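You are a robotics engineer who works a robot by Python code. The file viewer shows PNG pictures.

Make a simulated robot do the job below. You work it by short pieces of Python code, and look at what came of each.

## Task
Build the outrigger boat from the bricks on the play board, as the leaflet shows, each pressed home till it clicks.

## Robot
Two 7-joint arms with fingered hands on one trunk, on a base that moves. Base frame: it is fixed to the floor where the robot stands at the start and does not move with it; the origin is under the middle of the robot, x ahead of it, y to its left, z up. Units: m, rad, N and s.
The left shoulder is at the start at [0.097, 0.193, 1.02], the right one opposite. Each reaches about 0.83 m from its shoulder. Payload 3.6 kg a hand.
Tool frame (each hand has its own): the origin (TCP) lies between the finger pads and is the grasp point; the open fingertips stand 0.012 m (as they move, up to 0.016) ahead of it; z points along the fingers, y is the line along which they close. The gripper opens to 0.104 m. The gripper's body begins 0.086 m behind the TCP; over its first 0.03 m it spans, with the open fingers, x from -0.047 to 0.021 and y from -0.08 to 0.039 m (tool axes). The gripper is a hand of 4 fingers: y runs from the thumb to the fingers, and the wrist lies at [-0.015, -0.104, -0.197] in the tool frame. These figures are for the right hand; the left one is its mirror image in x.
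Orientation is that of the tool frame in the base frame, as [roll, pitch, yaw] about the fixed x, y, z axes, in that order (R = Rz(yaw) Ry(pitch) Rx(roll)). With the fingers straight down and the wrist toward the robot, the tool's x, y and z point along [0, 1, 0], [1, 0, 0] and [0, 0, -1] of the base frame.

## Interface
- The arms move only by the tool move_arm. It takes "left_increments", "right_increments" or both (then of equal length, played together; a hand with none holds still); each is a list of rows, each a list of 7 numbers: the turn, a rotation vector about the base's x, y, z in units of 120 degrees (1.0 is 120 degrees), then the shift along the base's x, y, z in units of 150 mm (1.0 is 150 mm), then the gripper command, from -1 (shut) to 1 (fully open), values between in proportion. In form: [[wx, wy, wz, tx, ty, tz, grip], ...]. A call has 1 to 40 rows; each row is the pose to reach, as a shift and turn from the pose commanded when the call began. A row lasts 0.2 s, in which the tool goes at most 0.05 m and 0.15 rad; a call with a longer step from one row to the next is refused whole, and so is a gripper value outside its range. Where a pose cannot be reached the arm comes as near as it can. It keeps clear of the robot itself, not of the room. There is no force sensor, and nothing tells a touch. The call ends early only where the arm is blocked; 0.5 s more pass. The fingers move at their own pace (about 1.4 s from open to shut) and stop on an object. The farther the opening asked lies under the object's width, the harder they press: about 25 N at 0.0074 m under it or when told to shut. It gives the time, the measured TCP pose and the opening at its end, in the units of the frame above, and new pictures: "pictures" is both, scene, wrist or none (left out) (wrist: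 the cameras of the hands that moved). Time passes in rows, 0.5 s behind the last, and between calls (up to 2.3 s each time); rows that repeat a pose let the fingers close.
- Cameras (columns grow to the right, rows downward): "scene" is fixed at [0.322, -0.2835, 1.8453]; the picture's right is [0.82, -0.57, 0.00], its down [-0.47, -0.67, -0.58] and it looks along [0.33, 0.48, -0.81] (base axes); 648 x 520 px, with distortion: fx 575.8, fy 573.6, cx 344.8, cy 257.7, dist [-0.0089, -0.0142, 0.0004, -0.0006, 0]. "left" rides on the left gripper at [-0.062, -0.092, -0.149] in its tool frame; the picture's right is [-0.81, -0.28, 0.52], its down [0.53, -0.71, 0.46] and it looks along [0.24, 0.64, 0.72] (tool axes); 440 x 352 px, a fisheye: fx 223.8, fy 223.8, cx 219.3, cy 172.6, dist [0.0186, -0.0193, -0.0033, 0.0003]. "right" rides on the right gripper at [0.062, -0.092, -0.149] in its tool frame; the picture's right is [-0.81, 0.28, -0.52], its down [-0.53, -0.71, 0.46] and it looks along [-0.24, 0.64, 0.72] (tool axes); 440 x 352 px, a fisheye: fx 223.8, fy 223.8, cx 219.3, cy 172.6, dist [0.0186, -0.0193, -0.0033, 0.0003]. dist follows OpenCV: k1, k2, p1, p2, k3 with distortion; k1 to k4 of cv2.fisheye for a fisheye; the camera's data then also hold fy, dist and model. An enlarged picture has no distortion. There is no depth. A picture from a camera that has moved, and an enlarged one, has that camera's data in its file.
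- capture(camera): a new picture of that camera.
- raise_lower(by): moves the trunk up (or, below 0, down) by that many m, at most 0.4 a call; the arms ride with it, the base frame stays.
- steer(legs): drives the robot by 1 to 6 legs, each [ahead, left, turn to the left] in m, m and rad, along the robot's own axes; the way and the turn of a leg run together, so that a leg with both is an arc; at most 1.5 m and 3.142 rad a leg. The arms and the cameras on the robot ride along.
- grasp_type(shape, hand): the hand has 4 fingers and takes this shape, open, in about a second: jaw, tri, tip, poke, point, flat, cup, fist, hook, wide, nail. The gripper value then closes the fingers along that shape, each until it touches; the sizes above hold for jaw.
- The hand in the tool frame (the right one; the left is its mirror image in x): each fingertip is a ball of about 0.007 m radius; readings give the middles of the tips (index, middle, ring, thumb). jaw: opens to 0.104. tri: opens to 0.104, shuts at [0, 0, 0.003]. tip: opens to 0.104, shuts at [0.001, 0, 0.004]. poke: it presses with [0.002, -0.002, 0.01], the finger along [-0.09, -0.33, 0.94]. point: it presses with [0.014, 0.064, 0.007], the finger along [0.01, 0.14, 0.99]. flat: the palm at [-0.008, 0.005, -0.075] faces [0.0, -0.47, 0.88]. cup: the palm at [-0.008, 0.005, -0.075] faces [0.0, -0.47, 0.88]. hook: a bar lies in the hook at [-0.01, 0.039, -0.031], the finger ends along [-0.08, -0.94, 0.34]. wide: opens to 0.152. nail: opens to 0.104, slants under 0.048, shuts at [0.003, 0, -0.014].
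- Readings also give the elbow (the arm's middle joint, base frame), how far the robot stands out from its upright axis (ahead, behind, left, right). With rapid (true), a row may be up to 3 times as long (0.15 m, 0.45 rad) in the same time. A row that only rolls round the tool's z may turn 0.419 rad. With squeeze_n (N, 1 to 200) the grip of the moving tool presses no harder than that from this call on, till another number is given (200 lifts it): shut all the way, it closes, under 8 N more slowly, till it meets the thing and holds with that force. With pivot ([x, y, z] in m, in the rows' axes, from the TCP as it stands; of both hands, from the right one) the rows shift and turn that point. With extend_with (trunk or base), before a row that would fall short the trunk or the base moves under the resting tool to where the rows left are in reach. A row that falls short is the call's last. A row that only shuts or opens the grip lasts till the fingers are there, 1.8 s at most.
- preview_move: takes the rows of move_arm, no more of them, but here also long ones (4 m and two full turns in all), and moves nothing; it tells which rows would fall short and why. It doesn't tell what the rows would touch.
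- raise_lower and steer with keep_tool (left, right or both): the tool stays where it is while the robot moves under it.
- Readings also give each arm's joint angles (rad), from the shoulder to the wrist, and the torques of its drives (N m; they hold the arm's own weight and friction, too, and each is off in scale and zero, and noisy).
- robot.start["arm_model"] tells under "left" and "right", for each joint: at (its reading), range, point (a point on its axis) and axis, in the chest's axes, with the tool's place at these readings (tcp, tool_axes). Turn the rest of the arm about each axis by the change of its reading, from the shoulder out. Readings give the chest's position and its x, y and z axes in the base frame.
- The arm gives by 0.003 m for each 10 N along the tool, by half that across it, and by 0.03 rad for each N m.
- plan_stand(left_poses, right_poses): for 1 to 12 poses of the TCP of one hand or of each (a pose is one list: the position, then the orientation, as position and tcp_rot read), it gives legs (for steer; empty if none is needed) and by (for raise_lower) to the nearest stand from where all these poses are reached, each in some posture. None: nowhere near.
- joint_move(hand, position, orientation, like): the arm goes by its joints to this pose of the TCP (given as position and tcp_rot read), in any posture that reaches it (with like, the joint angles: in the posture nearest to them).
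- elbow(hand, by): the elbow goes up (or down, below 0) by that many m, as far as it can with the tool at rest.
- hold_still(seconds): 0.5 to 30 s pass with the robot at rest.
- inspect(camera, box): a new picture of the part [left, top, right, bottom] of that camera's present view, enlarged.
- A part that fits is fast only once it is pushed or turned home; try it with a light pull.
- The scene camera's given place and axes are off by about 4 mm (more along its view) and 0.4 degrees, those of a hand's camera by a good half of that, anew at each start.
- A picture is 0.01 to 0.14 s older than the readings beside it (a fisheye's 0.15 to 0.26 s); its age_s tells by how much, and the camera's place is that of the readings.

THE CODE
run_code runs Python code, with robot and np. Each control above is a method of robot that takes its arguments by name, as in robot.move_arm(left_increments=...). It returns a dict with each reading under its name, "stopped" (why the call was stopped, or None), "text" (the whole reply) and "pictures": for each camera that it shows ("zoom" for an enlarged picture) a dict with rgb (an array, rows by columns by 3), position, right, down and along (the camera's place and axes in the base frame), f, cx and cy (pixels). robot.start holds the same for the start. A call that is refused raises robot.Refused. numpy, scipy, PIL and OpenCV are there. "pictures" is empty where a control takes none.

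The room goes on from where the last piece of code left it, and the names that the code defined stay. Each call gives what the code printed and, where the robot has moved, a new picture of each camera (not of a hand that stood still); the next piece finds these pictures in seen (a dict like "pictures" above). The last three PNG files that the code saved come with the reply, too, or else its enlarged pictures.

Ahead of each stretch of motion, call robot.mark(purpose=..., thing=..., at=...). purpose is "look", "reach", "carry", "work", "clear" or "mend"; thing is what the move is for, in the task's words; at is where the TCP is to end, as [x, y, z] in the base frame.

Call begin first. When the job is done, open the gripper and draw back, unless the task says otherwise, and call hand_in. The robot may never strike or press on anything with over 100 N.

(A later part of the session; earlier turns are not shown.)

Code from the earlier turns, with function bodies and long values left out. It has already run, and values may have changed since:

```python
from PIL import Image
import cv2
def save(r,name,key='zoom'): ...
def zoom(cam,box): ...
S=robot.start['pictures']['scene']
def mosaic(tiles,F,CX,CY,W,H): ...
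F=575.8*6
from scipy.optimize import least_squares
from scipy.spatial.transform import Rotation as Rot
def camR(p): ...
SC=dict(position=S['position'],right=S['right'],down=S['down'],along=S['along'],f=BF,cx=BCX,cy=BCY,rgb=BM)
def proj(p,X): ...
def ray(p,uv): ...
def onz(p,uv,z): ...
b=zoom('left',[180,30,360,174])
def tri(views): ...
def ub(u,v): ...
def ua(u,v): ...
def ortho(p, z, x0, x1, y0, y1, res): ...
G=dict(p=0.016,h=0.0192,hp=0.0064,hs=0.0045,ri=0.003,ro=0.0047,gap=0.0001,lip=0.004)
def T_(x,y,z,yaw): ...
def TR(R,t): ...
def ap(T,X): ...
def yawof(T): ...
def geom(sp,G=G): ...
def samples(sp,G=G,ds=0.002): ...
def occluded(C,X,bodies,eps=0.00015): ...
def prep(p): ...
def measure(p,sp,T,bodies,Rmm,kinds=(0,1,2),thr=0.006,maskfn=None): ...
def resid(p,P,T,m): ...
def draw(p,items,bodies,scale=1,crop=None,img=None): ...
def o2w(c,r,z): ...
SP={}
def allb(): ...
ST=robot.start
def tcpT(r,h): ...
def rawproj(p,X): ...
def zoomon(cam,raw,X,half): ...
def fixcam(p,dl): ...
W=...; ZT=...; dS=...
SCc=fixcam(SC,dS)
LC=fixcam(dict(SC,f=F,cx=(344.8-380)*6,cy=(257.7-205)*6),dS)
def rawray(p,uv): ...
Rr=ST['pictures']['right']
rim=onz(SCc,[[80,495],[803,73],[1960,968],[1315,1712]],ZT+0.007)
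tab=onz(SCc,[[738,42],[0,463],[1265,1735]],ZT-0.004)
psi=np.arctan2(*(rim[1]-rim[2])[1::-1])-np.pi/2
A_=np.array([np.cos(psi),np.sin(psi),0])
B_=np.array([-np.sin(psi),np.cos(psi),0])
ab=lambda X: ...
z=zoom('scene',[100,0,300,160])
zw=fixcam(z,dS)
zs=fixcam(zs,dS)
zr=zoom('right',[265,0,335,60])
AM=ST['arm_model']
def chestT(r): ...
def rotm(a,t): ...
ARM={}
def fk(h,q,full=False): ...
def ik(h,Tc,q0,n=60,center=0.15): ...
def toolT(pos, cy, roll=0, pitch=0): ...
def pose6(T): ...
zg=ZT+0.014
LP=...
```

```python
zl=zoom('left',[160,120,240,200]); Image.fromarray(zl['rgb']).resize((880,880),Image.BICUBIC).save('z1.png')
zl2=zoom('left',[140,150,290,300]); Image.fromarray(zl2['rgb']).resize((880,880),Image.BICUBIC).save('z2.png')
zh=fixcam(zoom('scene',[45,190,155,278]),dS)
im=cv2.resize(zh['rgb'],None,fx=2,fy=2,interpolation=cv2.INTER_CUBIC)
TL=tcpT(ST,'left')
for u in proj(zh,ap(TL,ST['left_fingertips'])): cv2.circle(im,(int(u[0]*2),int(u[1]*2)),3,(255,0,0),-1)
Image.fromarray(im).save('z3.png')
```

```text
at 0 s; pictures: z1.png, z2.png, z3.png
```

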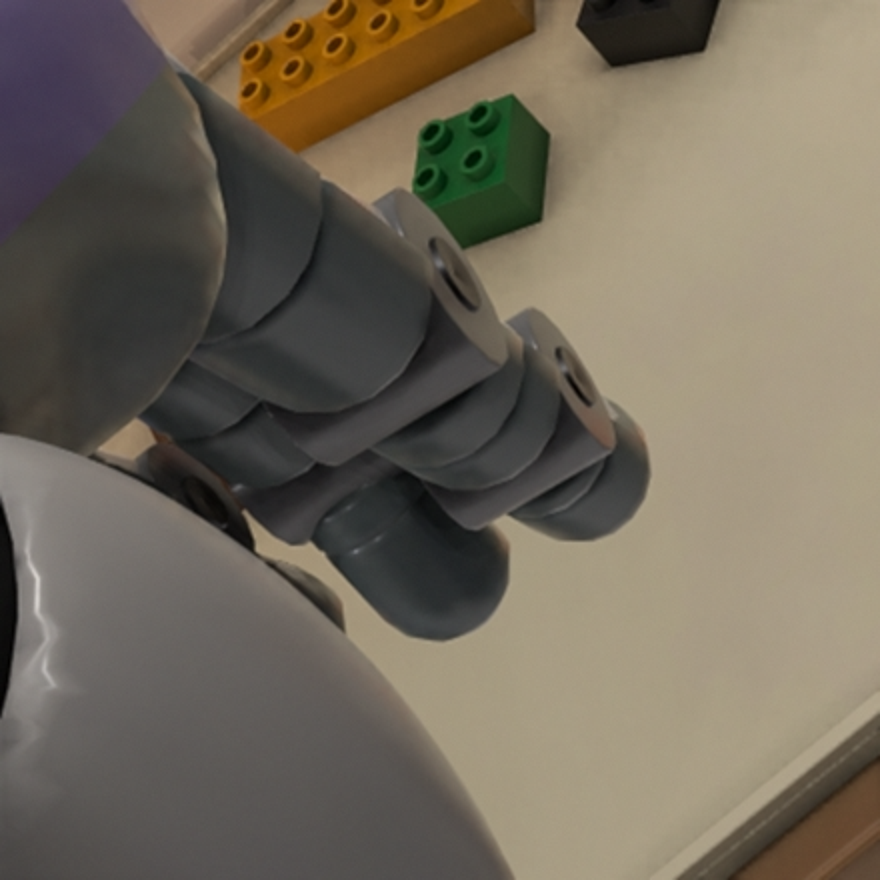

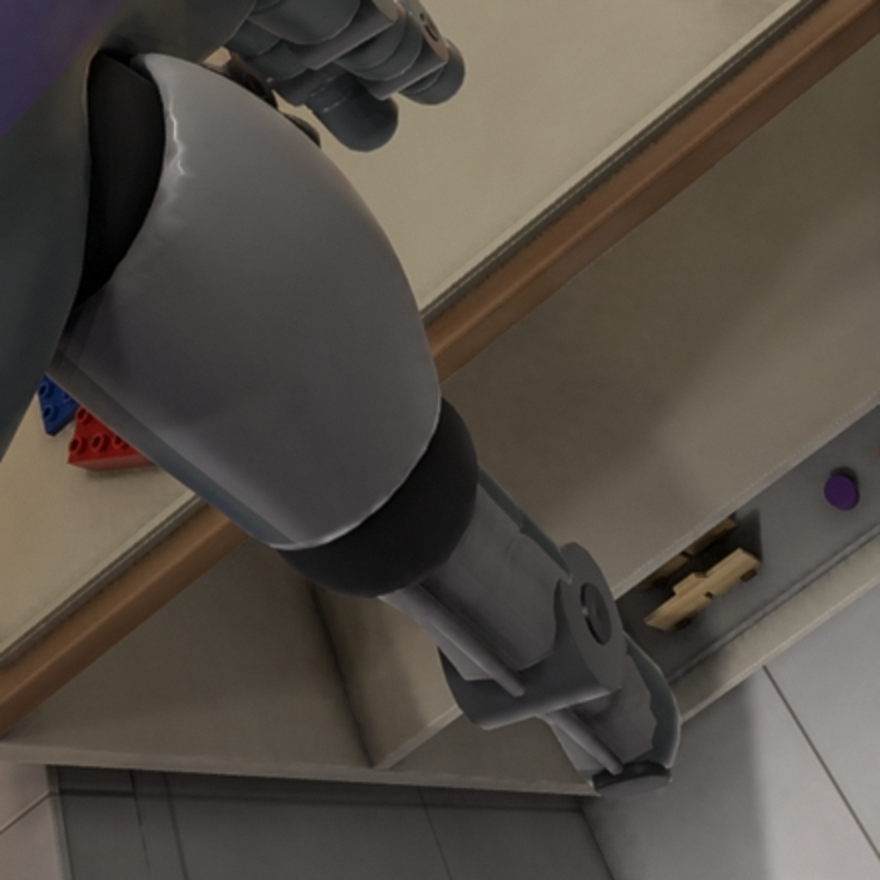

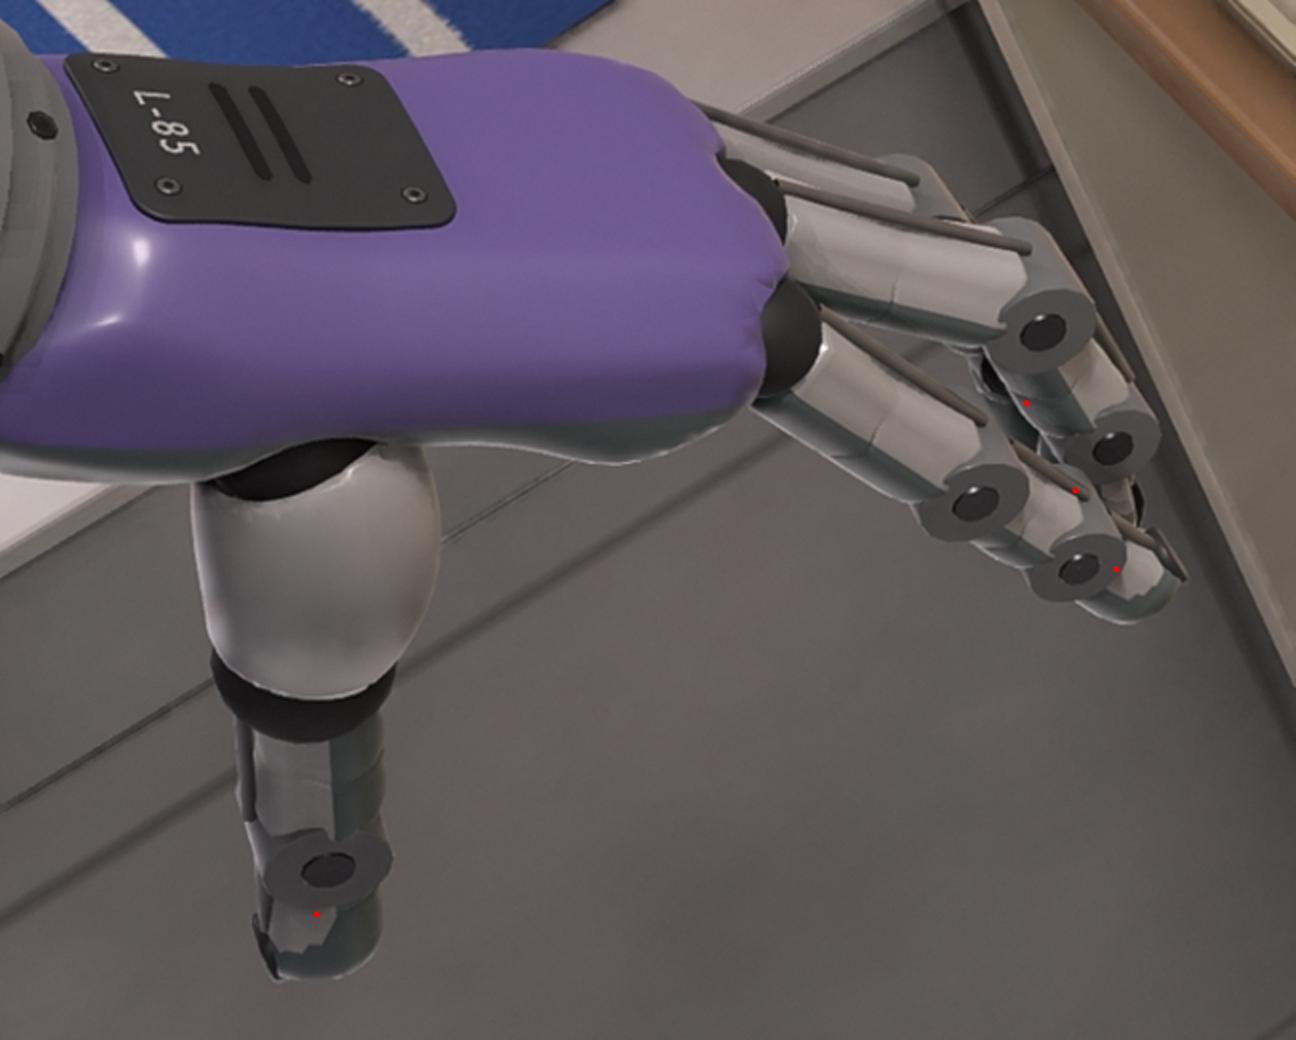

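```python
TLi=np.linalg.inv(TL); off=np.array([8,18])
for nm,s,(pp,u) in [('PIP',(975,503),(zl,(455,273))),('DIP',(1079,568),(zl,(575,375))),('tip',(1133,585),(zl,(580,470))),('thIP',(328,870),(zl2,(595,612))),('thMCP',(305,665),(zl2,(365,480)))]:
    X,e=tri([(zh,(np.array(s)-off)/2),(pp,np.array(u)/2)]); print(nm,ap(TLi,X).round(4),np.round(e,4))
def onx(p,uv,x):
    c=ap(TLi,p['position']); d=TLi[:3,:3]@ray(p,uv)[0]; return (c+d*(x-c[0])/d[0]).round(4)
print('MCP',onx(zh,(np.array([770,335])-off)/2,-0.008),'midPIP',onx(zh,(np.array([1043,331])-off)/2,0.003),'midDIP',onx(zh,(np.array([1113,448])-off)/2,0.004),'thumb base',onx(zh,(np.array([305,440])-off)/2,0.0))
C0=chestT(ST); 
def chest_at(a,b,hd,dz=0): 
    p=A_*a+B_*b; return T_(p[0],p[1],dz,psi+hd)@np.linalg.inv(T_(0.0014,0.003,0,0.005))@C0
def P_(k,z=0.017): return np.r_[W[k][:2,3],ZT+z]
d2=np.radians
pc=W['plate'][:3,3]
tests=[('left',P_('w4a'),63,0),('left',P_('w4b'),-99,0),('left',P_('r4a'),-31,0),('left',P_('r4b'),12,0),('left',P_('r2'),-9,0),('left',P_('k2'),-44,0),('left',P_('y6a'),-23,0),('left',P_('y6b'),13,0),
('left',P_('g_a'),1,0),('left',P_('g_c'),-18,0),('left',P_('g_d'),-84,0.25),('left',P_('w2'),-94,0.4),('left',P_('o4'),44,0),('left',P_('sA'),87,0),('left',P_('sA'),-92,0),('left',P_('sC'),-62,0),('left',P_('sO'),-5,0),('left',P_('b_a'),-88,0),('left',P_('b_b'),2,0),
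('left',pc+[0,0,.02],2,0),('left',pc+[0,0,.15],2,0),('left',pc+[0,0,.08],-88,0),('left',pc+[0,0,.08],92,0),('left',pc+[0,0,.08],-178,0),('right',P_('sB'),123,0),('right',pc+[0,0,.08],2,0)]
print(toolT(P_('w2'),psi-1.64,0.4)[:3,2])
def best_ik(h,C,T):
    Tc=np.linalg.inv(C)@T; out=[]
    for q0 in ([0.9,0.9,1.0,1.5,1.2,-1.0,0.5],[1.8,0.9,0.5,1.3,1.5,-1.3,-0.5]) if h=='left' else ([0.9,0.9,-1.0,1.5,-1.2,1.0,-0.5],[1.8,0.9,-0.5,1.3,-1.5,1.3,0.5]):
        q,e,m=ik(h,Tc,q0,40); out.append((m if e<1e-3 else -e,q))
        if out[-1][0]>0.3: break
    return max(out,key=lambda t:t[0])
for a0,b0,hd in [(0.22,0.25,0),(0.22,0.32,0),(0.2,0.28,-0.25),(0.22,0.38,-0.25),(0.17,0.25,0)]:
    C=chest_at(a0,b0,hd)
    print(a0,b0,hd,[round(float(best_ik(h,C,toolT(p,psi+d2(c),-r))[0]),2) for h,p,c,r in tests])
```

```text
PIP [-0.0188  0.0436 -0.0385] [0.0015 0.0015]
DIP [-0.0168  0.0522 -0.0151] [0.0015 0.0015]
tip [-0.0088  0.0585  0.0014] [0.001 0.001]
thIP [-0.0142 -0.0526 -0.0245] [0.0009 0.0009]
thMCP [-0.0073 -0.0408 -0.0548] [0.0007 0.0007]
MCP [-0.008   0.031  -0.0755] midPIP [ 0.003   0.0637 -0.0424] midDIP [ 0.004   0.0656 -0.0136] thumb base [ 0.     -0.0259 -0.0857]
[ 0.38811599  0.03182178 -0.92106099]
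0.22 0.25 0 [0.18, 0.4, 0.38, 0.28, 0.34, 0.71, 0.69, 0.38, -0.03, 0.43, -0.09, -0.11, 0.19, 0.27, -0.05, 0.43, 0.75, 0.37, 0.3, 0.52, 0.62, 0.25, 0.05, -0.02, 0.46, -0.26]
0.22 0.32 0 [0.12, 0.18, 0.19, 0.22, 0.32, 0.7, 0.67, 0.38, -0.06, 0.19, -0.13, -0.14, 0.16, 0.26, -0.03, 0.21, 0.72, 0.44, 0.21, 0.41, 0.51, 0.34, -0.0, -0.02, 0.42, -0.08]
0.2 0.28 -0.25 [0.17, 0.64, 0.32, 0.24, 0.3, 0.69, 0.69, 0.34, -0.06, 0.62, -0.07, -0.1, 0.17, 0.34, -0.04, 0.68, 0.79, 0.4, 0.27, 0.43, 0.45, 0.27, 0.16, -0.01, -0.02, -0.41]
0.22 0.38 -0.25 [0.19, 0.34, -0.0, 0.21, 0.29, 0.66, 0.62, 0.28, -0.13, 0.42, -0.1, -0.12, 0.08, 0.24, 0.23, 0.39, 0.72, 0.51, 0.23, 0.21, 0.31, 0.43, -0.0, -0.01, 0.2, -0.27]
0.17 0.25 0 [0.28, 0.35, 0.53, 0.34, 0.37, 0.72, 0.74, 0.48, 0.1, 0.26, -0.13, -0.16, 0.16, 0.34, -0.1, 0.34, 0.76, -0.01, 0.34, 0.71, 0.5, 0.19, 0.1, -0.08, -0.0, -0.32]
at 0 s; pictures: none, as the robot has not moved
```

```python
def fkb(h,Q):
    m=ARM[h];n=len(Q);R=np.tile(np.eye(3),(n,1,1));t=np.zeros((n,3));P=[];Ax=[]
    for i in range(7):
        P.append(R@m['pt'][i]+t);Ax.append(R@m['ax'][i]);a=m['ax'][i]
        K=np.array([[0,-a[2],a[1]],[a[2],0,-a[0]],[-a[1],a[0],0]]);th=(Q[:,i]-m['at'][i])[:,None,None]
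        Ri=np.eye(3)+np.sin(th)*K+(1-np.cos(th))*(K@K)
        t=np.einsum('nij,nj->ni',R,m['pt'][i]-Ri@m['pt'][i])+t;R=R@Ri
    return R@m['T0'][:3,:3],R@m['T0'][:3,3]+t,np.stack(P,1),np.stack(Ax,1)
rng=np.random.default_rng(0)
def ik_all(h,C,T,n=60,Q=None):
    m=ARM[h];Tc=np.linalg.inv(C)@T
    if Q is None: Q=m['lo']+(m['hi']-m['lo'])*rng.uniform(.1,.9,(n,7))
    for it in range(45):
        R,t,P,Ax=fkb(h,Q); e=np.c_[Tc[:3,3]-t,0.2*Rot.from_matrix(Tc[:3,:3]@R.transpose(0,2,1)).as_rotvec()]
        J=np.concatenate([np.cross(Ax,t[:,None]-P),0.2*Ax],2).transpose(0,2,1)
        dq=np.einsum('nji,nj->ni',J,np.linalg.solve(J@J.transpose(0,2,1)+2e-4*np.eye(6),e[...,None])[...,0])
        Q=np.clip(Q+dq*np.minimum(1,0.5/np.maximum(abs(dq).max(1),1e-9))[:,None],m['lo'],m['hi'])
    err=np.linalg.norm(e,axis=1); mg=np.minimum(Q-m['lo'],m['hi']-Q).min(1)
    el=ap(C,P[:,3]); 
    return Q,err,mg,el
def score(h,C,T):
    Q,err,mg,el=ik_all(h,C,T)
    ok=(err<1e-3)&(el[:,2]>ZT+0.1)&(el@A_<0.86)
    return mg[ok].max() if ok.any() else -err.min()
def pl(da,db,z): return pc+A_*da+B_*db+[0,0,z]
tests={'w4a':('left',P_('w4a'),63,0),'w4b':('left',P_('w4b'),-99,0),'r4a':('left',P_('r4a'),-31,0),'g_a':('left',P_('g_a'),1,0),'g_d':('left',P_('g_d'),-84,0.3),'w2':('left',P_('w2'),-94,0.45),'o4':('left',P_('o4'),44,0),'sA87':('left',P_('sA'),87,0),'sA-92':('left',P_('sA'),-92,0.15),'b_a':('left',P_('b_a'),-88,0),
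'pl':('left',pl(-.064,0,.02),2,0),'pl-88':('left',pl(0,0.04,.08),-88,0),'pl92':('left',pl(0.064,0,.08),92,0),'pl-178':('left',pl(0,0.016,.10),-178,0),'pl-178r':('left',pl(0,0.016,.10),-178,0.35),'RsB':('right',P_('sB'),123,0),'Rpl':('right',pl(0,0.016,.10),2,0),'Rpl92':('right',pl(0,0,.10),92,0)}
print(list(tests))
for a0,b0,hd,dz in [(0.22,0.2,0,0),(0.22,0.28,0,0),(0.22,0.36,0,0),(0.22,0.28,-0.3,0),(0.2,0.22,-0.3,0),(0.22,0.28,0,0.08),(0.22,0.33,0.15,0)]:
    C=chest_at(a0,b0,hd,dz)
    print(a0,b0,hd,dz,[round(float(score(h,C,toolT(p,psi+d2(c),r))),2) for h,p,c,r in tests.values()])
```

```text
['w4a', 'w4b', 'r4a', 'g_a', 'g_d', 'w2', 'o4', 'sA87', 'sA-92', 'b_a', 'pl', 'pl-88', 'pl92', 'pl-178', 'pl-178r', 'RsB', 'Rpl', 'Rpl92']
0.22 0.2 0 0 [0.55, 0.61, 0.54, 0.03, 0.23, 0.46, 0.14, 0.43, -0.06, 0.5, 0.42, 0.35, 0.23, 0.0, -0.04, 0.53, -0.29, -0.17]
0.22 0.28 0 0 [0.18, 0.35, 0.3, -0.03, -0.03, -0.0, 0.19, 0.44, -0.02, 0.67, 0.24, 0.48, 0.16, 0.02, -0.02, 0.58, -0.14, -0.15]
0.22 0.36 0 0 [0.45, 0.06, 0.11, -0.04, -0.1, -0.05, 0.03, 0.22, 0.54, 0.73, 0.13, 0.5, 0.06, 0.03, 0.0, 0.53, -0.03, 0.16]
0.22 0.28 -0.3 0 [0.5, 0.78, 0.27, -0.07, 0.59, 0.79, 0.0, 0.51, 0.16, 0.65, 0.16, 0.58, 0.37, 0.22, 0.09, -0.01, -0.27, -0.3]
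0.2 0.22 -0.3 0 [0.55, 0.68, 0.52, -0.01, 0.74, 0.91, 0.15, 0.62, -0.05, 0.54, 0.37, 0.41, 0.43, 0.13, -0.05, -0.05, -0.35, -0.32]
0.22 0.28 0 0.08 [0.51, 0.34, 0.34, -0.02, -0.04, -0.01, 0.27, 0.51, -0.03, 0.64, 0.28, 0.51, 0.31, 0.03, 0.02, 0.6, -0.15, -0.14]
0.22 0.33 0.15 0 [0.3, -0.03, 0.24, -0.02, -0.13, -0.08, 0.07, 0.42, -0.02, 0.65, 0.25, 0.38, 0.0, -0.01, -0.04, 0.42, 0.07, 0.32]
at 0 s; pictures: none, as the robot has not moved
```

```python
tests={'w4a':('left',P_('w4a'),63,0),'w4b':('left',P_('w4b'),-99,0),'r4a':('left',P_('r4a'),-31,0),'r2':('left',P_('r2'),-9,0),'g_a':('left',P_('g_a'),1,0),'g_a-89':('left',P_('g_a'),-89,0),'g_d':('left',P_('g_d'),-84,0.3),'w2':('left',P_('w2'),-94,0.45),'o4':('left',P_('o4'),44,0),'sA87':('left',P_('sA'),87,0),'sA-92':('left',P_('sA'),-92,0.15),'b_a':('left',P_('b_a'),-88,0),
'pl':('left',pl(-.064,0,.02),2,0),'plhi':('left',pl(0,0,.17),2,0),'pl-88':('left',pl(0,0.04,.08),-88,0),'pl92':('left',pl(0.064,0,.08),92,0),'pl-178':('left',pl(0,0.064,.07),-178,0)}
print(list(tests))
for a0,b0,hd,dz in [(0.18,0.22,-0.3,0),(0.16,0.24,-0.4,0),(0.18,0.27,-0.4,0),(0.2,0.25,-0.3,0),(0.17,0.28,-0.5,0),(0.19,0.2,-0.15,0)]:
    C=chest_at(a0,b0,hd,dz)
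    print(a0,b0,hd,dz,[round(float(score(h,C,toolT(p,psi+d2(c),r))),2) for h,p,c,r in tests.values()])
def rows_to(T0,T1,g0,g1,n):
    rv=Rot.from_matrix(T1[:3,:3]@T0[:3,:3].T).as_rotvec(); dp=T1[:3,3]-T0[:3,3]
    return [list(np.r_[rv*s/(2*np.pi/3),dp*s/0.15,g0+(g1-g0)*s]) for s in np.arange(1,n+1)/n]
TRt=tcpT(ST,'right')
for p,c in [([0.25,-0.36,0.95],0.0),([0.2,-0.38,0.85],0.2),([0.27,-0.33,0.9],0.0)]:
    print(robot.preview_move(right_increments=rows_to(TRt,toolT(p,c),1,1,11))['text'])
```

```text
['w4a', 'w4b', 'r4a', 'r2', 'g_a', 'g_a-89', 'g_d', 'w2', 'o4', 'sA87', 'sA-92', 'b_a', 'pl', 'plhi', 'pl-88', 'pl92', 'pl-178']
0.18 0.22 -0.3 0 [0.47, 0.76, 0.57, 0.25, 0.03, 0.63, 0.67, 0.85, 0.14, 0.65, -0.06, 0.44, 0.43, 0.72, 0.35, 0.43, -0.02]
0.16 0.24 -0.4 0 [0.53, 0.79, 0.57, 0.28, 0.04, 0.57, 0.67, 0.87, 0.21, 0.73, -0.06, 0.49, 0.43, 0.65, 0.35, 0.49, -0.03]
0.18 0.27 -0.4 0 [0.57, 0.8, 0.42, 0.3, -0.03, 0.49, 0.7, 0.85, 0.0, 0.58, -0.04, 0.6, 0.29, 0.46, 0.51, 0.38, 0.18]
0.2 0.25 -0.3 0 [0.49, 0.76, 0.31, 0.28, -0.03, 0.48, 0.64, 0.82, 0.0, 0.54, -0.03, 0.6, 0.29, 0.6, 0.5, 0.36, 0.16]
0.17 0.28 -0.5 0 [0.59, 0.77, 0.43, 0.28, -0.02, 0.46, 0.8, 0.98, 0.05, 0.69, -0.04, 0.63, 0.3, 0.53, 0.49, 0.42, 0.18]
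0.19 0.2 -0.15 0 [0.53, 0.8, 0.61, 0.3, 0.07, 0.68, 0.43, 0.65, 0.0, 0.61, -0.07, 0.44, 0.47, 0.68, 0.28, 0.34, -0.01]
right hand would fall short: row 6, 7, 8, 9, 10, 11 (row 6: joint 4 at its end (1 is at the shoulder); short by 0.04 m and 0.0 rad; the last pose is in reach with the trunk moved by -0.05 m; with extend_with the robot looks for a place from which the rows are in reach)
right fingertips at the last pose, as now bent (base frame): [[0.308, -0.354, 0.948], [0.309, -0.371, 0.946], [0.308, -0.388, 0.95], [0.191, -0.36, 0.948]]
right hand would fall short: row 4, 5, 6, 7, 8, 9, 10, 11 (row 4: joint 4 at its end (1 is at the shoulder); short by 0.023 m and 0.017 rad; the last pose is in reach with the trunk moved by -0.1 m; with extend_with the robot looks for a place from which the rows are in reach)
right fingertips at the last pose, as now bent (base frame): [[0.255, -0.362, 0.848], [0.26, -0.379, 0.846], [0.263, -0.396, 0.85], [0.142, -0.391, 0.848]]
right hand would fall short: row 5, 6, 7, 8, 9, 10, 11 (row 5: joint 4 at its end (1 is at the shoulder); short by 0.016 m and 0.0 rad; the last pose is in reach with the trunk moved by -0.1 m; with extend_with the robot looks for a place from which the rows are in reach)
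right fingertips at the last pose, as now bent (base frame): [[0.328, -0.324, 0.898], [0.329, -0.341, 0.896], [0.328, -0.358, 0.9], [0.211, -0.33, 0.898]]
at 0 s; pictures: scene
```

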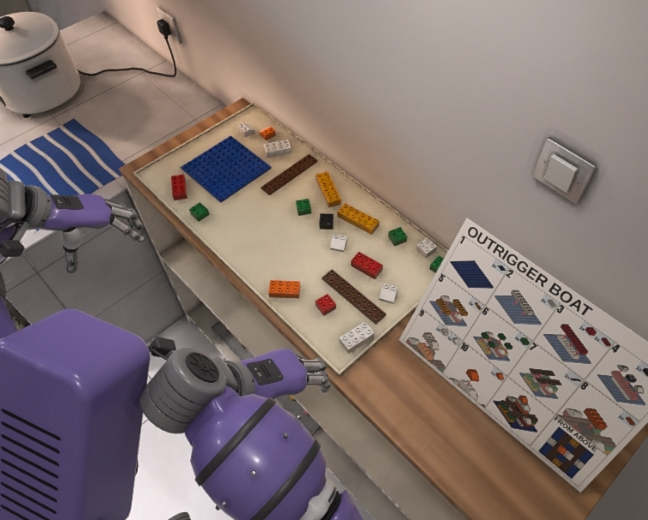

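```python
rows=rows_to(TRt,toolT([0.42,-0.27,0.99],0.0),1,1,8)
t=robot.preview_move(right_increments=rows)['text']; print(t)
if 'fall short' not in t:
    robot.mark(purpose='clear',thing='right hand, out of the way of the play board',at=[0.42,-0.27,0.99])
    r=robot.move_arm(right_increments=rows); print(r['text'])
    a0,b0,hd=0.18,0.25,-0.35
    x,y,th=r['robot x, y, heading']; tgt=A_*a0+B_*b0; dth=psi+hd-th
    d=Rot.from_euler('z',-th).apply(tgt-[x,y,0])[:2]
    Vm=np.array([[np.sin(dth),-(1-np.cos(dth))],[1-np.cos(dth),np.sin(dth)]])/dth; v=np.linalg.solve(Vm,d)
    print(tgt,v,dth)
    at=ap(T_(tgt[0],tgt[1],0,psi+hd),ST['left_position'])
    robot.mark(purpose='reach',thing='bricks on the play board',at=[float(a) for a in at])
    r=robot.steer(legs=[[float(v[0]),float(v[1]),float(dth)]]); print(r['text'])
    r=robot.grasp_type(shape='tri',hand='left'); print(r['text'])
```

```text
every row is in reach
right fingertips at the last pose, as now bent (base frame): [[0.478, -0.264, 0.988], [0.479, -0.281, 0.986], [0.478, -0.298, 0.99], [0.361, -0.27, 0.988]]
clock: 2.1
left_position: [0.3132, 0.4051, 1.0683]
left_tcp_rot: [3.141, 0.002, 1.57]
left_width: 0.1035
left_shape: jaw
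left_fingertips: [[-0.0062, 0.0578, 0.0027], [0.012, 0.0588, 0.0041], [0.0282, 0.0591, 0.0005], [0.0001, -0.0582, 0.0017]]
left_joint angles: [0.099, 1.457, 1.676, 2.089, 1.787, -2.009, 0.452]
left_joint torques: [3.41, 11.16, 3.42, -1.56, -0.16, 0.58, 0.04]
left_elbow: [0.0906, 0.5086, 1.0154]
right_position: [0.4193, -0.2707, 0.9899]
right_tcp_rot: [-3.14, 0.0, 1.573]
right_width: 0.1036
right_shape: jaw
right_fingertips: [[0.0069, 0.0575, 0.0031], [-0.0116, 0.059, 0.0037], [-0.0281, 0.0592, 0.0005], [-0.0003, -0.0585, 0.002]]
right_joint angles: [2.433, 1.4, -1.103, 2.334, -1.588, 1.651, -2.225]
right_joint torques: [5.72, -2.27, 5.66, -2.66, -0.64, -0.41, 0.09]
right_elbow: [0.1708, -0.4963, 1.0472]
right joints allow a turn about the tool's z of: [0.873, -0.524]
trunk travel left (down, up): [-0.247, 0.289]
robot x, y, heading: [0.0014, 0.003, 0.005]
stands out: [0.495, 0.292, 0.568, 0.564]
chest position: [0.0795, 0.0001, 1.0316]
chest axes: [[0.7998, 0.0, -0.6003], [-0.0001, 1.0, 0.0], [0.6003, 0.0001, 0.7998]]
[0.14034207 0.27423367 0.        ] [0.11221653 0.28390627] -0.20398893653801897
clock: 5.2
left_position: [0.5297, 0.6018, 1.0686]
left_tcp_rot: [3.141, 0.0, 1.361]
left_width: 0.1035
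left_shape: jaw
left_fingertips: [[-0.0062, 0.0578, 0.0027], [0.012, 0.0588, 0.0041], [0.0282, 0.0591, 0.0005], [0.0001, -0.0582, 0.0017]]
left_joint angles: [0.099, 1.459, 1.676, 2.089, 1.787, -2.009, 0.452]
left_joint torques: [3.17, 10.7, 3.12, -1.68, -0.23, 0.58, 0.1]
left_elbow: [0.3359, 0.7493, 1.0169]
right_position: [0.4952, -0.0788, 0.9905]
right_tcp_rot: [3.14, 0.0, 1.363]
right_width: 0.1036
right_shape: jaw
right_fingertips: [[0.0069, 0.0575, 0.0031], [-0.0116, 0.059, 0.0037], [-0.0281, 0.0592, 0.0005], [-0.0003, -0.0585, 0.002]]
right_joint angles: [2.435, 1.398, -1.103, 2.335, -1.59, 1.653, -2.224]
right_joint torques: [5.86, -1.11, 5.81, -2.63, -0.52, -0.59, 0.08]
right_elbow: [0.2047, -0.2484, 1.0495]
trunk travel left (down, up): [-0.247, 0.289]
robot x, y, heading: [0.1397, 0.2691, -0.21]
stands out: [0.495, 0.292, 0.567, 0.565]
chest position: [0.2205, 0.2537, 1.0324]
chest axes: [[0.7829, -0.1639, -0.6001], [0.2054, 0.9787, 0.0007], [0.5872, -0.1238, 0.7999]]
clock: 6.2
left_position: [0.5303, 0.603, 1.0679]
left_tcp_rot: [3.141, 0.0, 1.361]
left_width: 0.1019
left_shape: tri
left_fingertips: [[-0.008, 0.0578, 0.0028], [0.0091, 0.0596, 0.0034], [0.0258, -0.0063, -0.052], [0.0007, -0.0604, 0.0018]]
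left_joint angles: [0.099, 1.459, 1.676, 2.089, 1.787, -2.009, 0.452]
left_joint torques: [3.24, 10.75, 3.1, -1.57, -0.17, 0.61, 0.03]
left_elbow: [0.334, 0.7475, 1.0169]
right_position: [0.4946, -0.0778, 0.9891]
right_tcp_rot: [3.14, 0.0, 1.363]
right_width: 0.1036
right_shape: jaw
right_fingertips: [[0.0069, 0.0575, 0.0031], [-0.0116, 0.059, 0.0037], [-0.0281, 0.0592, 0.0005], [-0.0003, -0.0585, 0.002]]
right_joint angles: [2.435, 1.398, -1.103, 2.335, -1.59, 1.653, -2.224]
right_joint torques: [5.81, -1.7, 5.66, -2.29, -0.58, -0.46, 0.06]
right_elbow: [0.2063, -0.2491, 1.0511]
trunk travel left (down, up): [-0.247, 0.289]
robot x, y, heading: [0.1399, 0.2694, -0.21]
stands out: [0.495, 0.292, 0.568, 0.564]
chest position: [0.2198, 0.2545, 1.0321]
chest axes: [[0.7827, -0.1643, -0.6003], [0.2055, 0.9787, 0.0], [0.5875, -0.1233, 0.7998]]
at 6 s; pictures: scene, right, left
```

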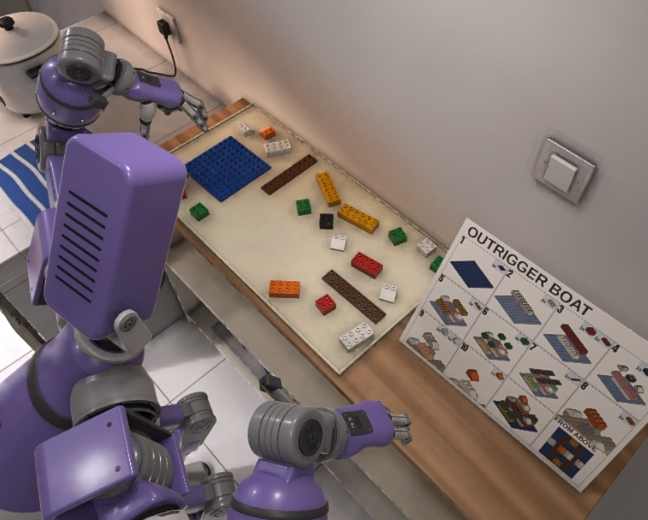

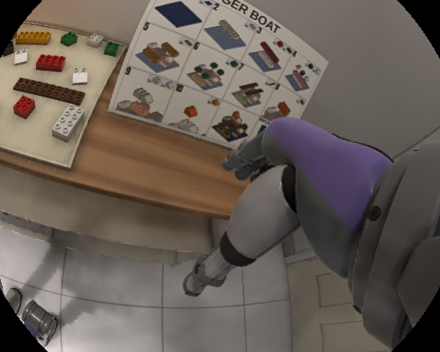

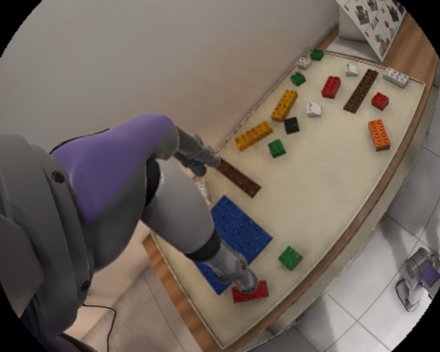

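```python
G.update(h=0.0189,hp=0.0060,hs=0.0043,ri=0.00286,gap=0.00025,lip=0.0039)
_sc={}
_samples=samples
def samples(sp,g=None,ds=0.002):
    if g is not None and g is not G: return _samples(sp,g)
    key=(sp,tuple(G.values()))
    if key not in _sc: _sc[key]=_samples(sp,G)
    return _sc[key]
def camT(p): return TR(camR(p),p['position'])
def setcam(p,T):
    prep(p); q=dict(p); q['position']=T[:3,3].copy(); q['right'],q['down'],q['along']=T[:3,:3].T; return q
def E6(d): return TR(Rot.from_rotvec(d[3:6]).as_matrix(),d[:3])
def L6(T): return np.r_[T[:3,3],Rot.from_matrix(T[:3,:3]).as_rotvec()]
inv=np.linalg.inv
def segdist(C,X,A,B):
    # min distance between segments C->X[i] and A->B (sampled on AB)
    S_=A+(B-A)*np.linspace(0,1,7)[:,None]; d=X-C; L=(d*d).sum(1)
    t=np.clip(((S_-C)@d.T).T/L[:,None],0,1)
    return np.linalg.norm(C+t[...,None]*d[:,None,:]-S_[None],axis=2).min(1)
def chain(base,tip,L,side):
    # planar 3-link arc from base to tip, bulging to side*y
    v=tip-base;D=np.linalg.norm(v);e=v/D;n=np.array([0,side,0.]);n=n-e*(n@e);n/=np.linalg.norm(n)
    ks=np.linspace(0,1.9,96); zs=L[0]+L[1]*np.exp(-1j*ks)+L[2]*np.exp(-1j*ks*1.8)
    k=ks[np.argmin(abs(abs(zs)-D))]; z=np.cumsum([L[0],L[1]*np.exp(-1j*k),L[2]*np.exp(-1j*k*1.8)]); z=z/z[-1]*D
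    return [base]+[base+e*w.real+n*w.imag for w in z]
HP=dict(ib=[-0.008,0.028,-0.078],mb=[0.014,0.029,-0.075],rb=[0.036,0.027,-0.078],tb=[0,-0.026,-0.086],Lf=[0.0425,0.025,0.0195],Lt=[0.035,0.033,0.027])
def caps(tips):
    tips=np.array(tips,float); out=[]
    for b,t in zip(('ib','mb','rb'),tips[:3]):
        c=chain(np.array(HP[b]),t,HP['Lf'],1); out+=[(c[0],c[1],0.0105),(c[1],c[2],0.0092),(c[2],c[3],0.0075)]
    c=chain(np.array(HP['tb']),tips[3],HP['Lt'],-1); out+=[(c[0],c[1],0.0145),(c[1],c[2],0.0105),(c[2],c[3],0.008)]
    for x in(-0.006,0.013,0.032): out.append((np.array([x,0.022,-0.083]),np.array([x,-0.045,-0.13]),0.017))
    return out
def handmask(Ttcp,tips,pad=0.001):
    cs=[(ap(Ttcp,a),ap(Ttcp,b),r) for a,b,r in caps(tips)]
    def fn(p,X,uv):
        o=np.zeros(len(X),bool)
        for a,b,r in cs: o|=segdist(p['position'],X,a,b)<r+pad
        return o
    return fn
def coarse(p,items,bodies,Rpx,maskfn=None):
    img=cv2.GaussianBlur(prep(p),(0,0),1.0); gx=cv2.Sobel(img,cv2.CV_32F,1,0)/8; gy=cv2.Sobel(img,cv2.CV_32F,0,1)/8
    U=[];N=[];H,W_=img.shape[:2]
    for sp,T in items:
        P,Tn,K=samples(sp);X=ap(T,P);ok=(K<3)&~occluded(p['position'],X,bodies)
        if maskfn: ok&=~maskfn(p,X,None)
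        uv=proj(p,X[ok]);t=proj(p,ap(T,P[ok]+Tn[ok]*1e-4))-uv;t/=np.linalg.norm(t,axis=1)[:,None];U.append(uv);N.append(np.c_[-t[:,1],t[:,0]])
    U=np.vstack(U);N=np.vstack(N);ok=(U>0).all(1)&(U[:,0]<W_)&(U[:,1]<H);U=U[ok];N=N[ok]
    if len(U)>500: i=rng.choice(len(U),500,replace=False);U=U[i];N=N[i]
    s=np.arange(-Rpx,Rpx+1,max(1,Rpx//25));sh=np.array([(a,b) for a in s for b in s])
    q=np.round(U[None]+sh[:,None]).astype(int);x=np.clip(q[...,0],0,W_-1);y=np.clip(q[...,1],0,H-1)
    sc=np.minimum(np.linalg.norm(gx[y,x]*N[None,:,:1]+gy[y,x]*N[None,:,1:],axis=2),0.025).mean(1)
    return sh[sc.argmax()],sc.max()/np.median(sc)
def gn(f,n,iters=6,c=0.5,prior=None,x0=None):
    x=np.zeros(n) if x0 is None else x0.copy(); Pm=np.zeros((n,n)) if prior is None else np.diag(1/np.array(prior)**2)
    for _ in range(iters):
        r,w=f(x); J=np.array([(f(x+1e-6*e)[0]-r)/1e-6 for e in np.eye(n)]).T
        ww=w*w/(1+(r/c)**2)/0.5**2; Hh=J.T@(J*ww[:,None])+Pm
        x=x-np.linalg.solve(Hh+1e-9*np.eye(n),J.T@(ww*r)+Pm@x)
    r,w=f(x); return x,np.linalg.inv(Hh+1e-9*np.eye(n)),r
def fit_cam(views,Tc,keys,bodies,maskfn=None,Rs=(1.5,1.0,0.6),prior=[.01]*3+[.02]*3,Wd=None):
    Wd=Wd or W; x=np.zeros(6)
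    for Rmm in Rs:
        ms=[]
        for p,ks in views:
            q=setcam(p,Tc@E6(x))
            for k in ks: 
                m=measure(q,SP[k],Wd[k],bodies,Rmm,maskfn=maskfn)
                if len(m['idx']): ms.append((p,ap(Wd[k],samples(SP[k])[0][m['idx']]),m))
        X=np.vstack([a[1] for a in ms]);Q=np.vstack([(a[2]['q']-[a[0]['cx'],a[0]['cy']])/a[0]['f'] for a in ms]);Fs=np.concatenate([np.full(len(a[1]),a[0]['f']) for a in ms]);N=np.vstack([a[2]['n'] for a in ms]);w=np.concatenate([a[2]['w'] for a in ms])
        def f(x):
            c=ap(inv(Tc@E6(x)),X); return ((c[:,:2]/c[:,2:]-Q)*N).sum(1)*Fs,w
        x,Cv,r=gn(f,6,c=max(0.5,Rmm*0.8),prior=prior,x0=x)
    return Tc@E6(x),Cv,r
r1=r; raw=seen['left']; T1=tcpT(r1,'left')
keys=['plate','b_a','g_a','g_b','y6a','y6b','k2','sB','r4b','o4','r2','w4b','sC','g_c','w2','g_d']
V1=[(zoomon('left',raw,W[k][:3,3]+[0,0,.01],37),[k]) for k in keys]
mk=handmask(T1,r1['left_fingertips'],0.003)
for p,ks in V1[:8]: print(ks,round(p['f']),coarse(p,[(SP[k],W[k]) for k in ks],allb(),45,mk))
Image.fromarray(np.hstack([draw(V1[i][0],allb(),allb(),1.5) for i in(0,3)])).save('z1.png')
```

```text
['plate'] 1174 (array([  0, -15]), np.float64(2.1739164106233853))
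['b_a'] 1297 (array([  2, -17]), np.float64(2.9025222206792183))
['g_a'] 982 (array([  5, -11]), np.float64(3.2358118245239487))
['g_b'] 1202 (array([  2, -18]), np.float64(3.4741600348258292))
['y6a'] 1246 (array([  2, -18]), np.float64(2.513538562557565))
['y6b'] 1096 (array([  4, -17]), np.float64(2.0163949606069322))
['k2'] 1109 (array([  4, -19]), np.float64(2.9765049002059274))
['sB'] 977 (array([  4, -17]), np.float64(4.074787423846784))
at 6 s; pictures: z1.png
```

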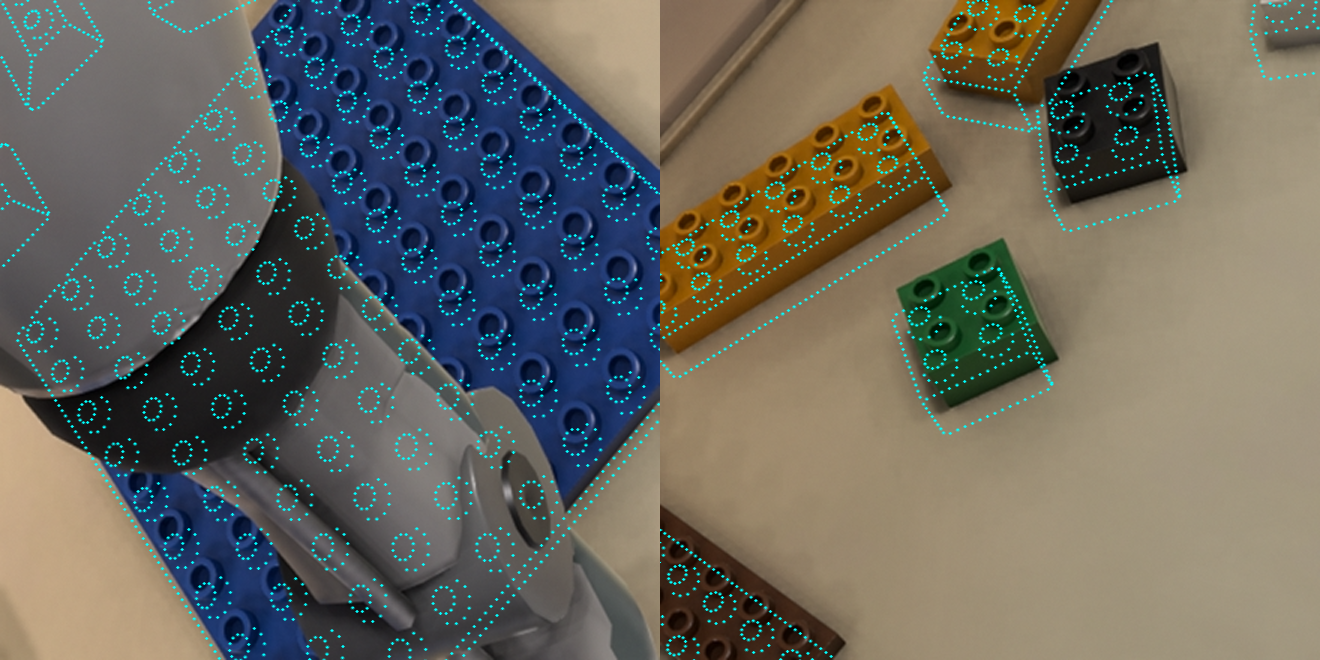

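```python
def locate(views,Tc,bodies,maskfn=None,Rpx=45,prior=[.005]*3+[.008]*3):
    obs=[]
    for p,ks in views:
        q=setcam(p,Tc)
        for k in ks:
            try: sh,s=coarse(q,[(SP[k],W[k])],bodies,Rpx,maskfn)
            except Exception as e: continue
            if s>1.8:
                X=W[k][:3,3]+[0,0,.012]; obs.append((p,X,proj(q,X)[0]+sh))
    def f(x):
        T=Tc@E6(x); r=np.concatenate([proj(setcam(p,T),X)[0]-u for p,X,u in obs]); return r,np.full(len(r),0.4)
    x,_,r=gn(f,6,3,c=50,prior=prior); x,_,r=gn(f,6,6,c=2,prior=prior,x0=x)
    return Tc@E6(x),r
Trep1=camT(V1[0][0])
Tc,rr=locate(V1,Trep1,allb(),mk); print(rr.round(1))
Tc1,Cv,rr=fit_cam(V1,Tc,None,allb(),mk); print(np.median(abs(rr)),len(rr),np.sqrt(np.diag(Cv)).round(5)); print(L6(inv(Trep1)@Tc1).round(4))
CAL=[('left',Trep1,Tc1,Cv)]
# start pose, left and right
Vb=[(b,['o4','r2','w4b','b_b','sC','r4b','sB','k2','y6b','g_c','w2','g_d','g_b'])]
Tc,rr=locate(Vb,camT(b),allb(),None,14); Tc0,Cv,rr=fit_cam(Vb,Tc,None,allb(),None,Rs=(3,2,2)); print(np.median(abs(rr)),np.sqrt(np.diag(Cv)).round(5),L6(inv(camT(b))@Tc0).round(4)); CAL.append(('left',camT(b),Tc0,Cv))
rawR=seen['right']
VR=[(zoomon('right',rawR,W[k][:3,3]+[0,0,.01],37),[k]) for k in ['r2','w4b','b_b','r4b','g_c','g_d','y6b','sC']]
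TrepR=camT(VR[0][0]); Tc,rr=locate(VR,TrepR,allb(),None,30); TcR,Cv,rr=fit_cam(VR,Tc,None,allb()); print(np.median(abs(rr)),np.sqrt(np.diag(Cv)).round(5),L6(inv(TrepR)@TcR).round(4)); CAL.append(('right',TrepR,TcR,Cv))
CAL.append(('scene',camT(S),camT(fixcam(S,dS)),np.diag([.0005]*3+[.0003]*3)**2))
O0=np.array([0.73,0.5,ZT])
def MtoB(x):
    s=1+x[6]
    def f(T): 
        R=Rot.from_rotvec(x[3:6]).as_matrix(); return TR(R@T[:3,:3],O0+x[:3]+s*R@(T[:3,3]-O0))
    return f
def solve_cal(scale_sd=0.01):
    def f(x):
        fm=MtoB(x[:7]); D={'left':x[7:13],'right':x[13:19],'scene':x[19:25]}; out=[]
        for c,Tr,Tm,Cv in CAL:
            e=L6(inv(Tr@E6(D[c]))@fm(Tm)); Cn=Cv*4+(np.diag([.0006]*3+[.001]*3)**2 if c!='scene' else 0)
            out.append(np.linalg.solve(np.linalg.cholesky(Cn),e))
        out.append(x/np.array([.02]*3+[.001,.001,.02,scale_sd]+([.002]*3+[.004]*3)*2+[.003,.003,.006]+[.006]*3))
        return np.concatenate(out)
    s=least_squares(f,np.zeros(25),x_scale=1e-3); sd=np.sqrt(np.diag(inv(s.jac.T@s.jac)))
    print('M->B',(s.x[:7]*1e3).round(2),(sd[:7]*1e3).round(2)); print('dL',(s.x[7:13]*1e3).round(2),(sd[7:13]*1e3).round(2)); print('dR',(s.x[13:19]*1e3).round(2),'dS',(s.x[19:]*1e3).round(2),'chi2',2*s.cost)
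    return s.x
xc=solve_cal(); xc=solve_cal(1e-4)
```

```text
[-0.2  1.5 -0.9 -0.  -0.5 -1.1  1.9 -0.1  0.5  0.3  0.2 -0.3  0.7  1.3
  1.8  0.1  0.2  0.6 -0.9  0.  -1.   0.   0.   0.   0.3 -0.4 -0.5 -0.6
 -0.6 -0.4 -0.3 -0.5]
0.24006587922882114 3542 [6.0e-05 6.0e-05 4.0e-05 1.1e-04 1.3e-04 5.0e-05]
[ 0.0004  0.0078  0.0056  0.0012 -0.0005 -0.0029]
0.3218026309410743 [0.00022 0.00018 0.00016 0.0003  0.00033 0.00021] [-0.0026  0.0071  0.0054  0.0013  0.0021 -0.001 ]
0.21672835186227327 [1.0e-04 8.0e-05 1.2e-04 1.9e-04 2.3e-04 1.8e-04] [-0.0084  0.0008  0.0028 -0.0014 -0.0035  0.0003]
M->B [ 1.04 -5.02  6.58  0.42 -0.59 -0.08  0.56] [1.7  1.77 1.84 0.88 0.9  1.92 2.76]
dL [-0.37  0.93  0.31  1.6  -0.24 -1.8 ] [1.49 1.57 1.48 1.39 1.34 1.66]
dR [-0.45 -0.57  0.46 -0.84 -3.27  0.72] dS [ 3.11  0.03 -7.9  -5.67 -1.34 -0.08] chi2 15.47012729166636
M->B [ 0.89 -5.22  6.81  0.42 -0.59 -0.08  0.  ] [1.55 1.45 1.46 0.88 0.9  1.92 0.1 ]
dL [-0.25  0.77  0.33  1.59 -0.25 -1.8 ] [1.38 1.35 1.47 1.39 1.34 1.66]
dR [-0.48 -0.64  0.42 -0.84 -3.27  0.72] dS [ 3.05  0.04 -7.48 -5.67 -1.34 -0.08] chi2 15.510927797565582
at 6 s; pictures: 105_zoom.png, 106_zoom.png, 107_zoom.png
```

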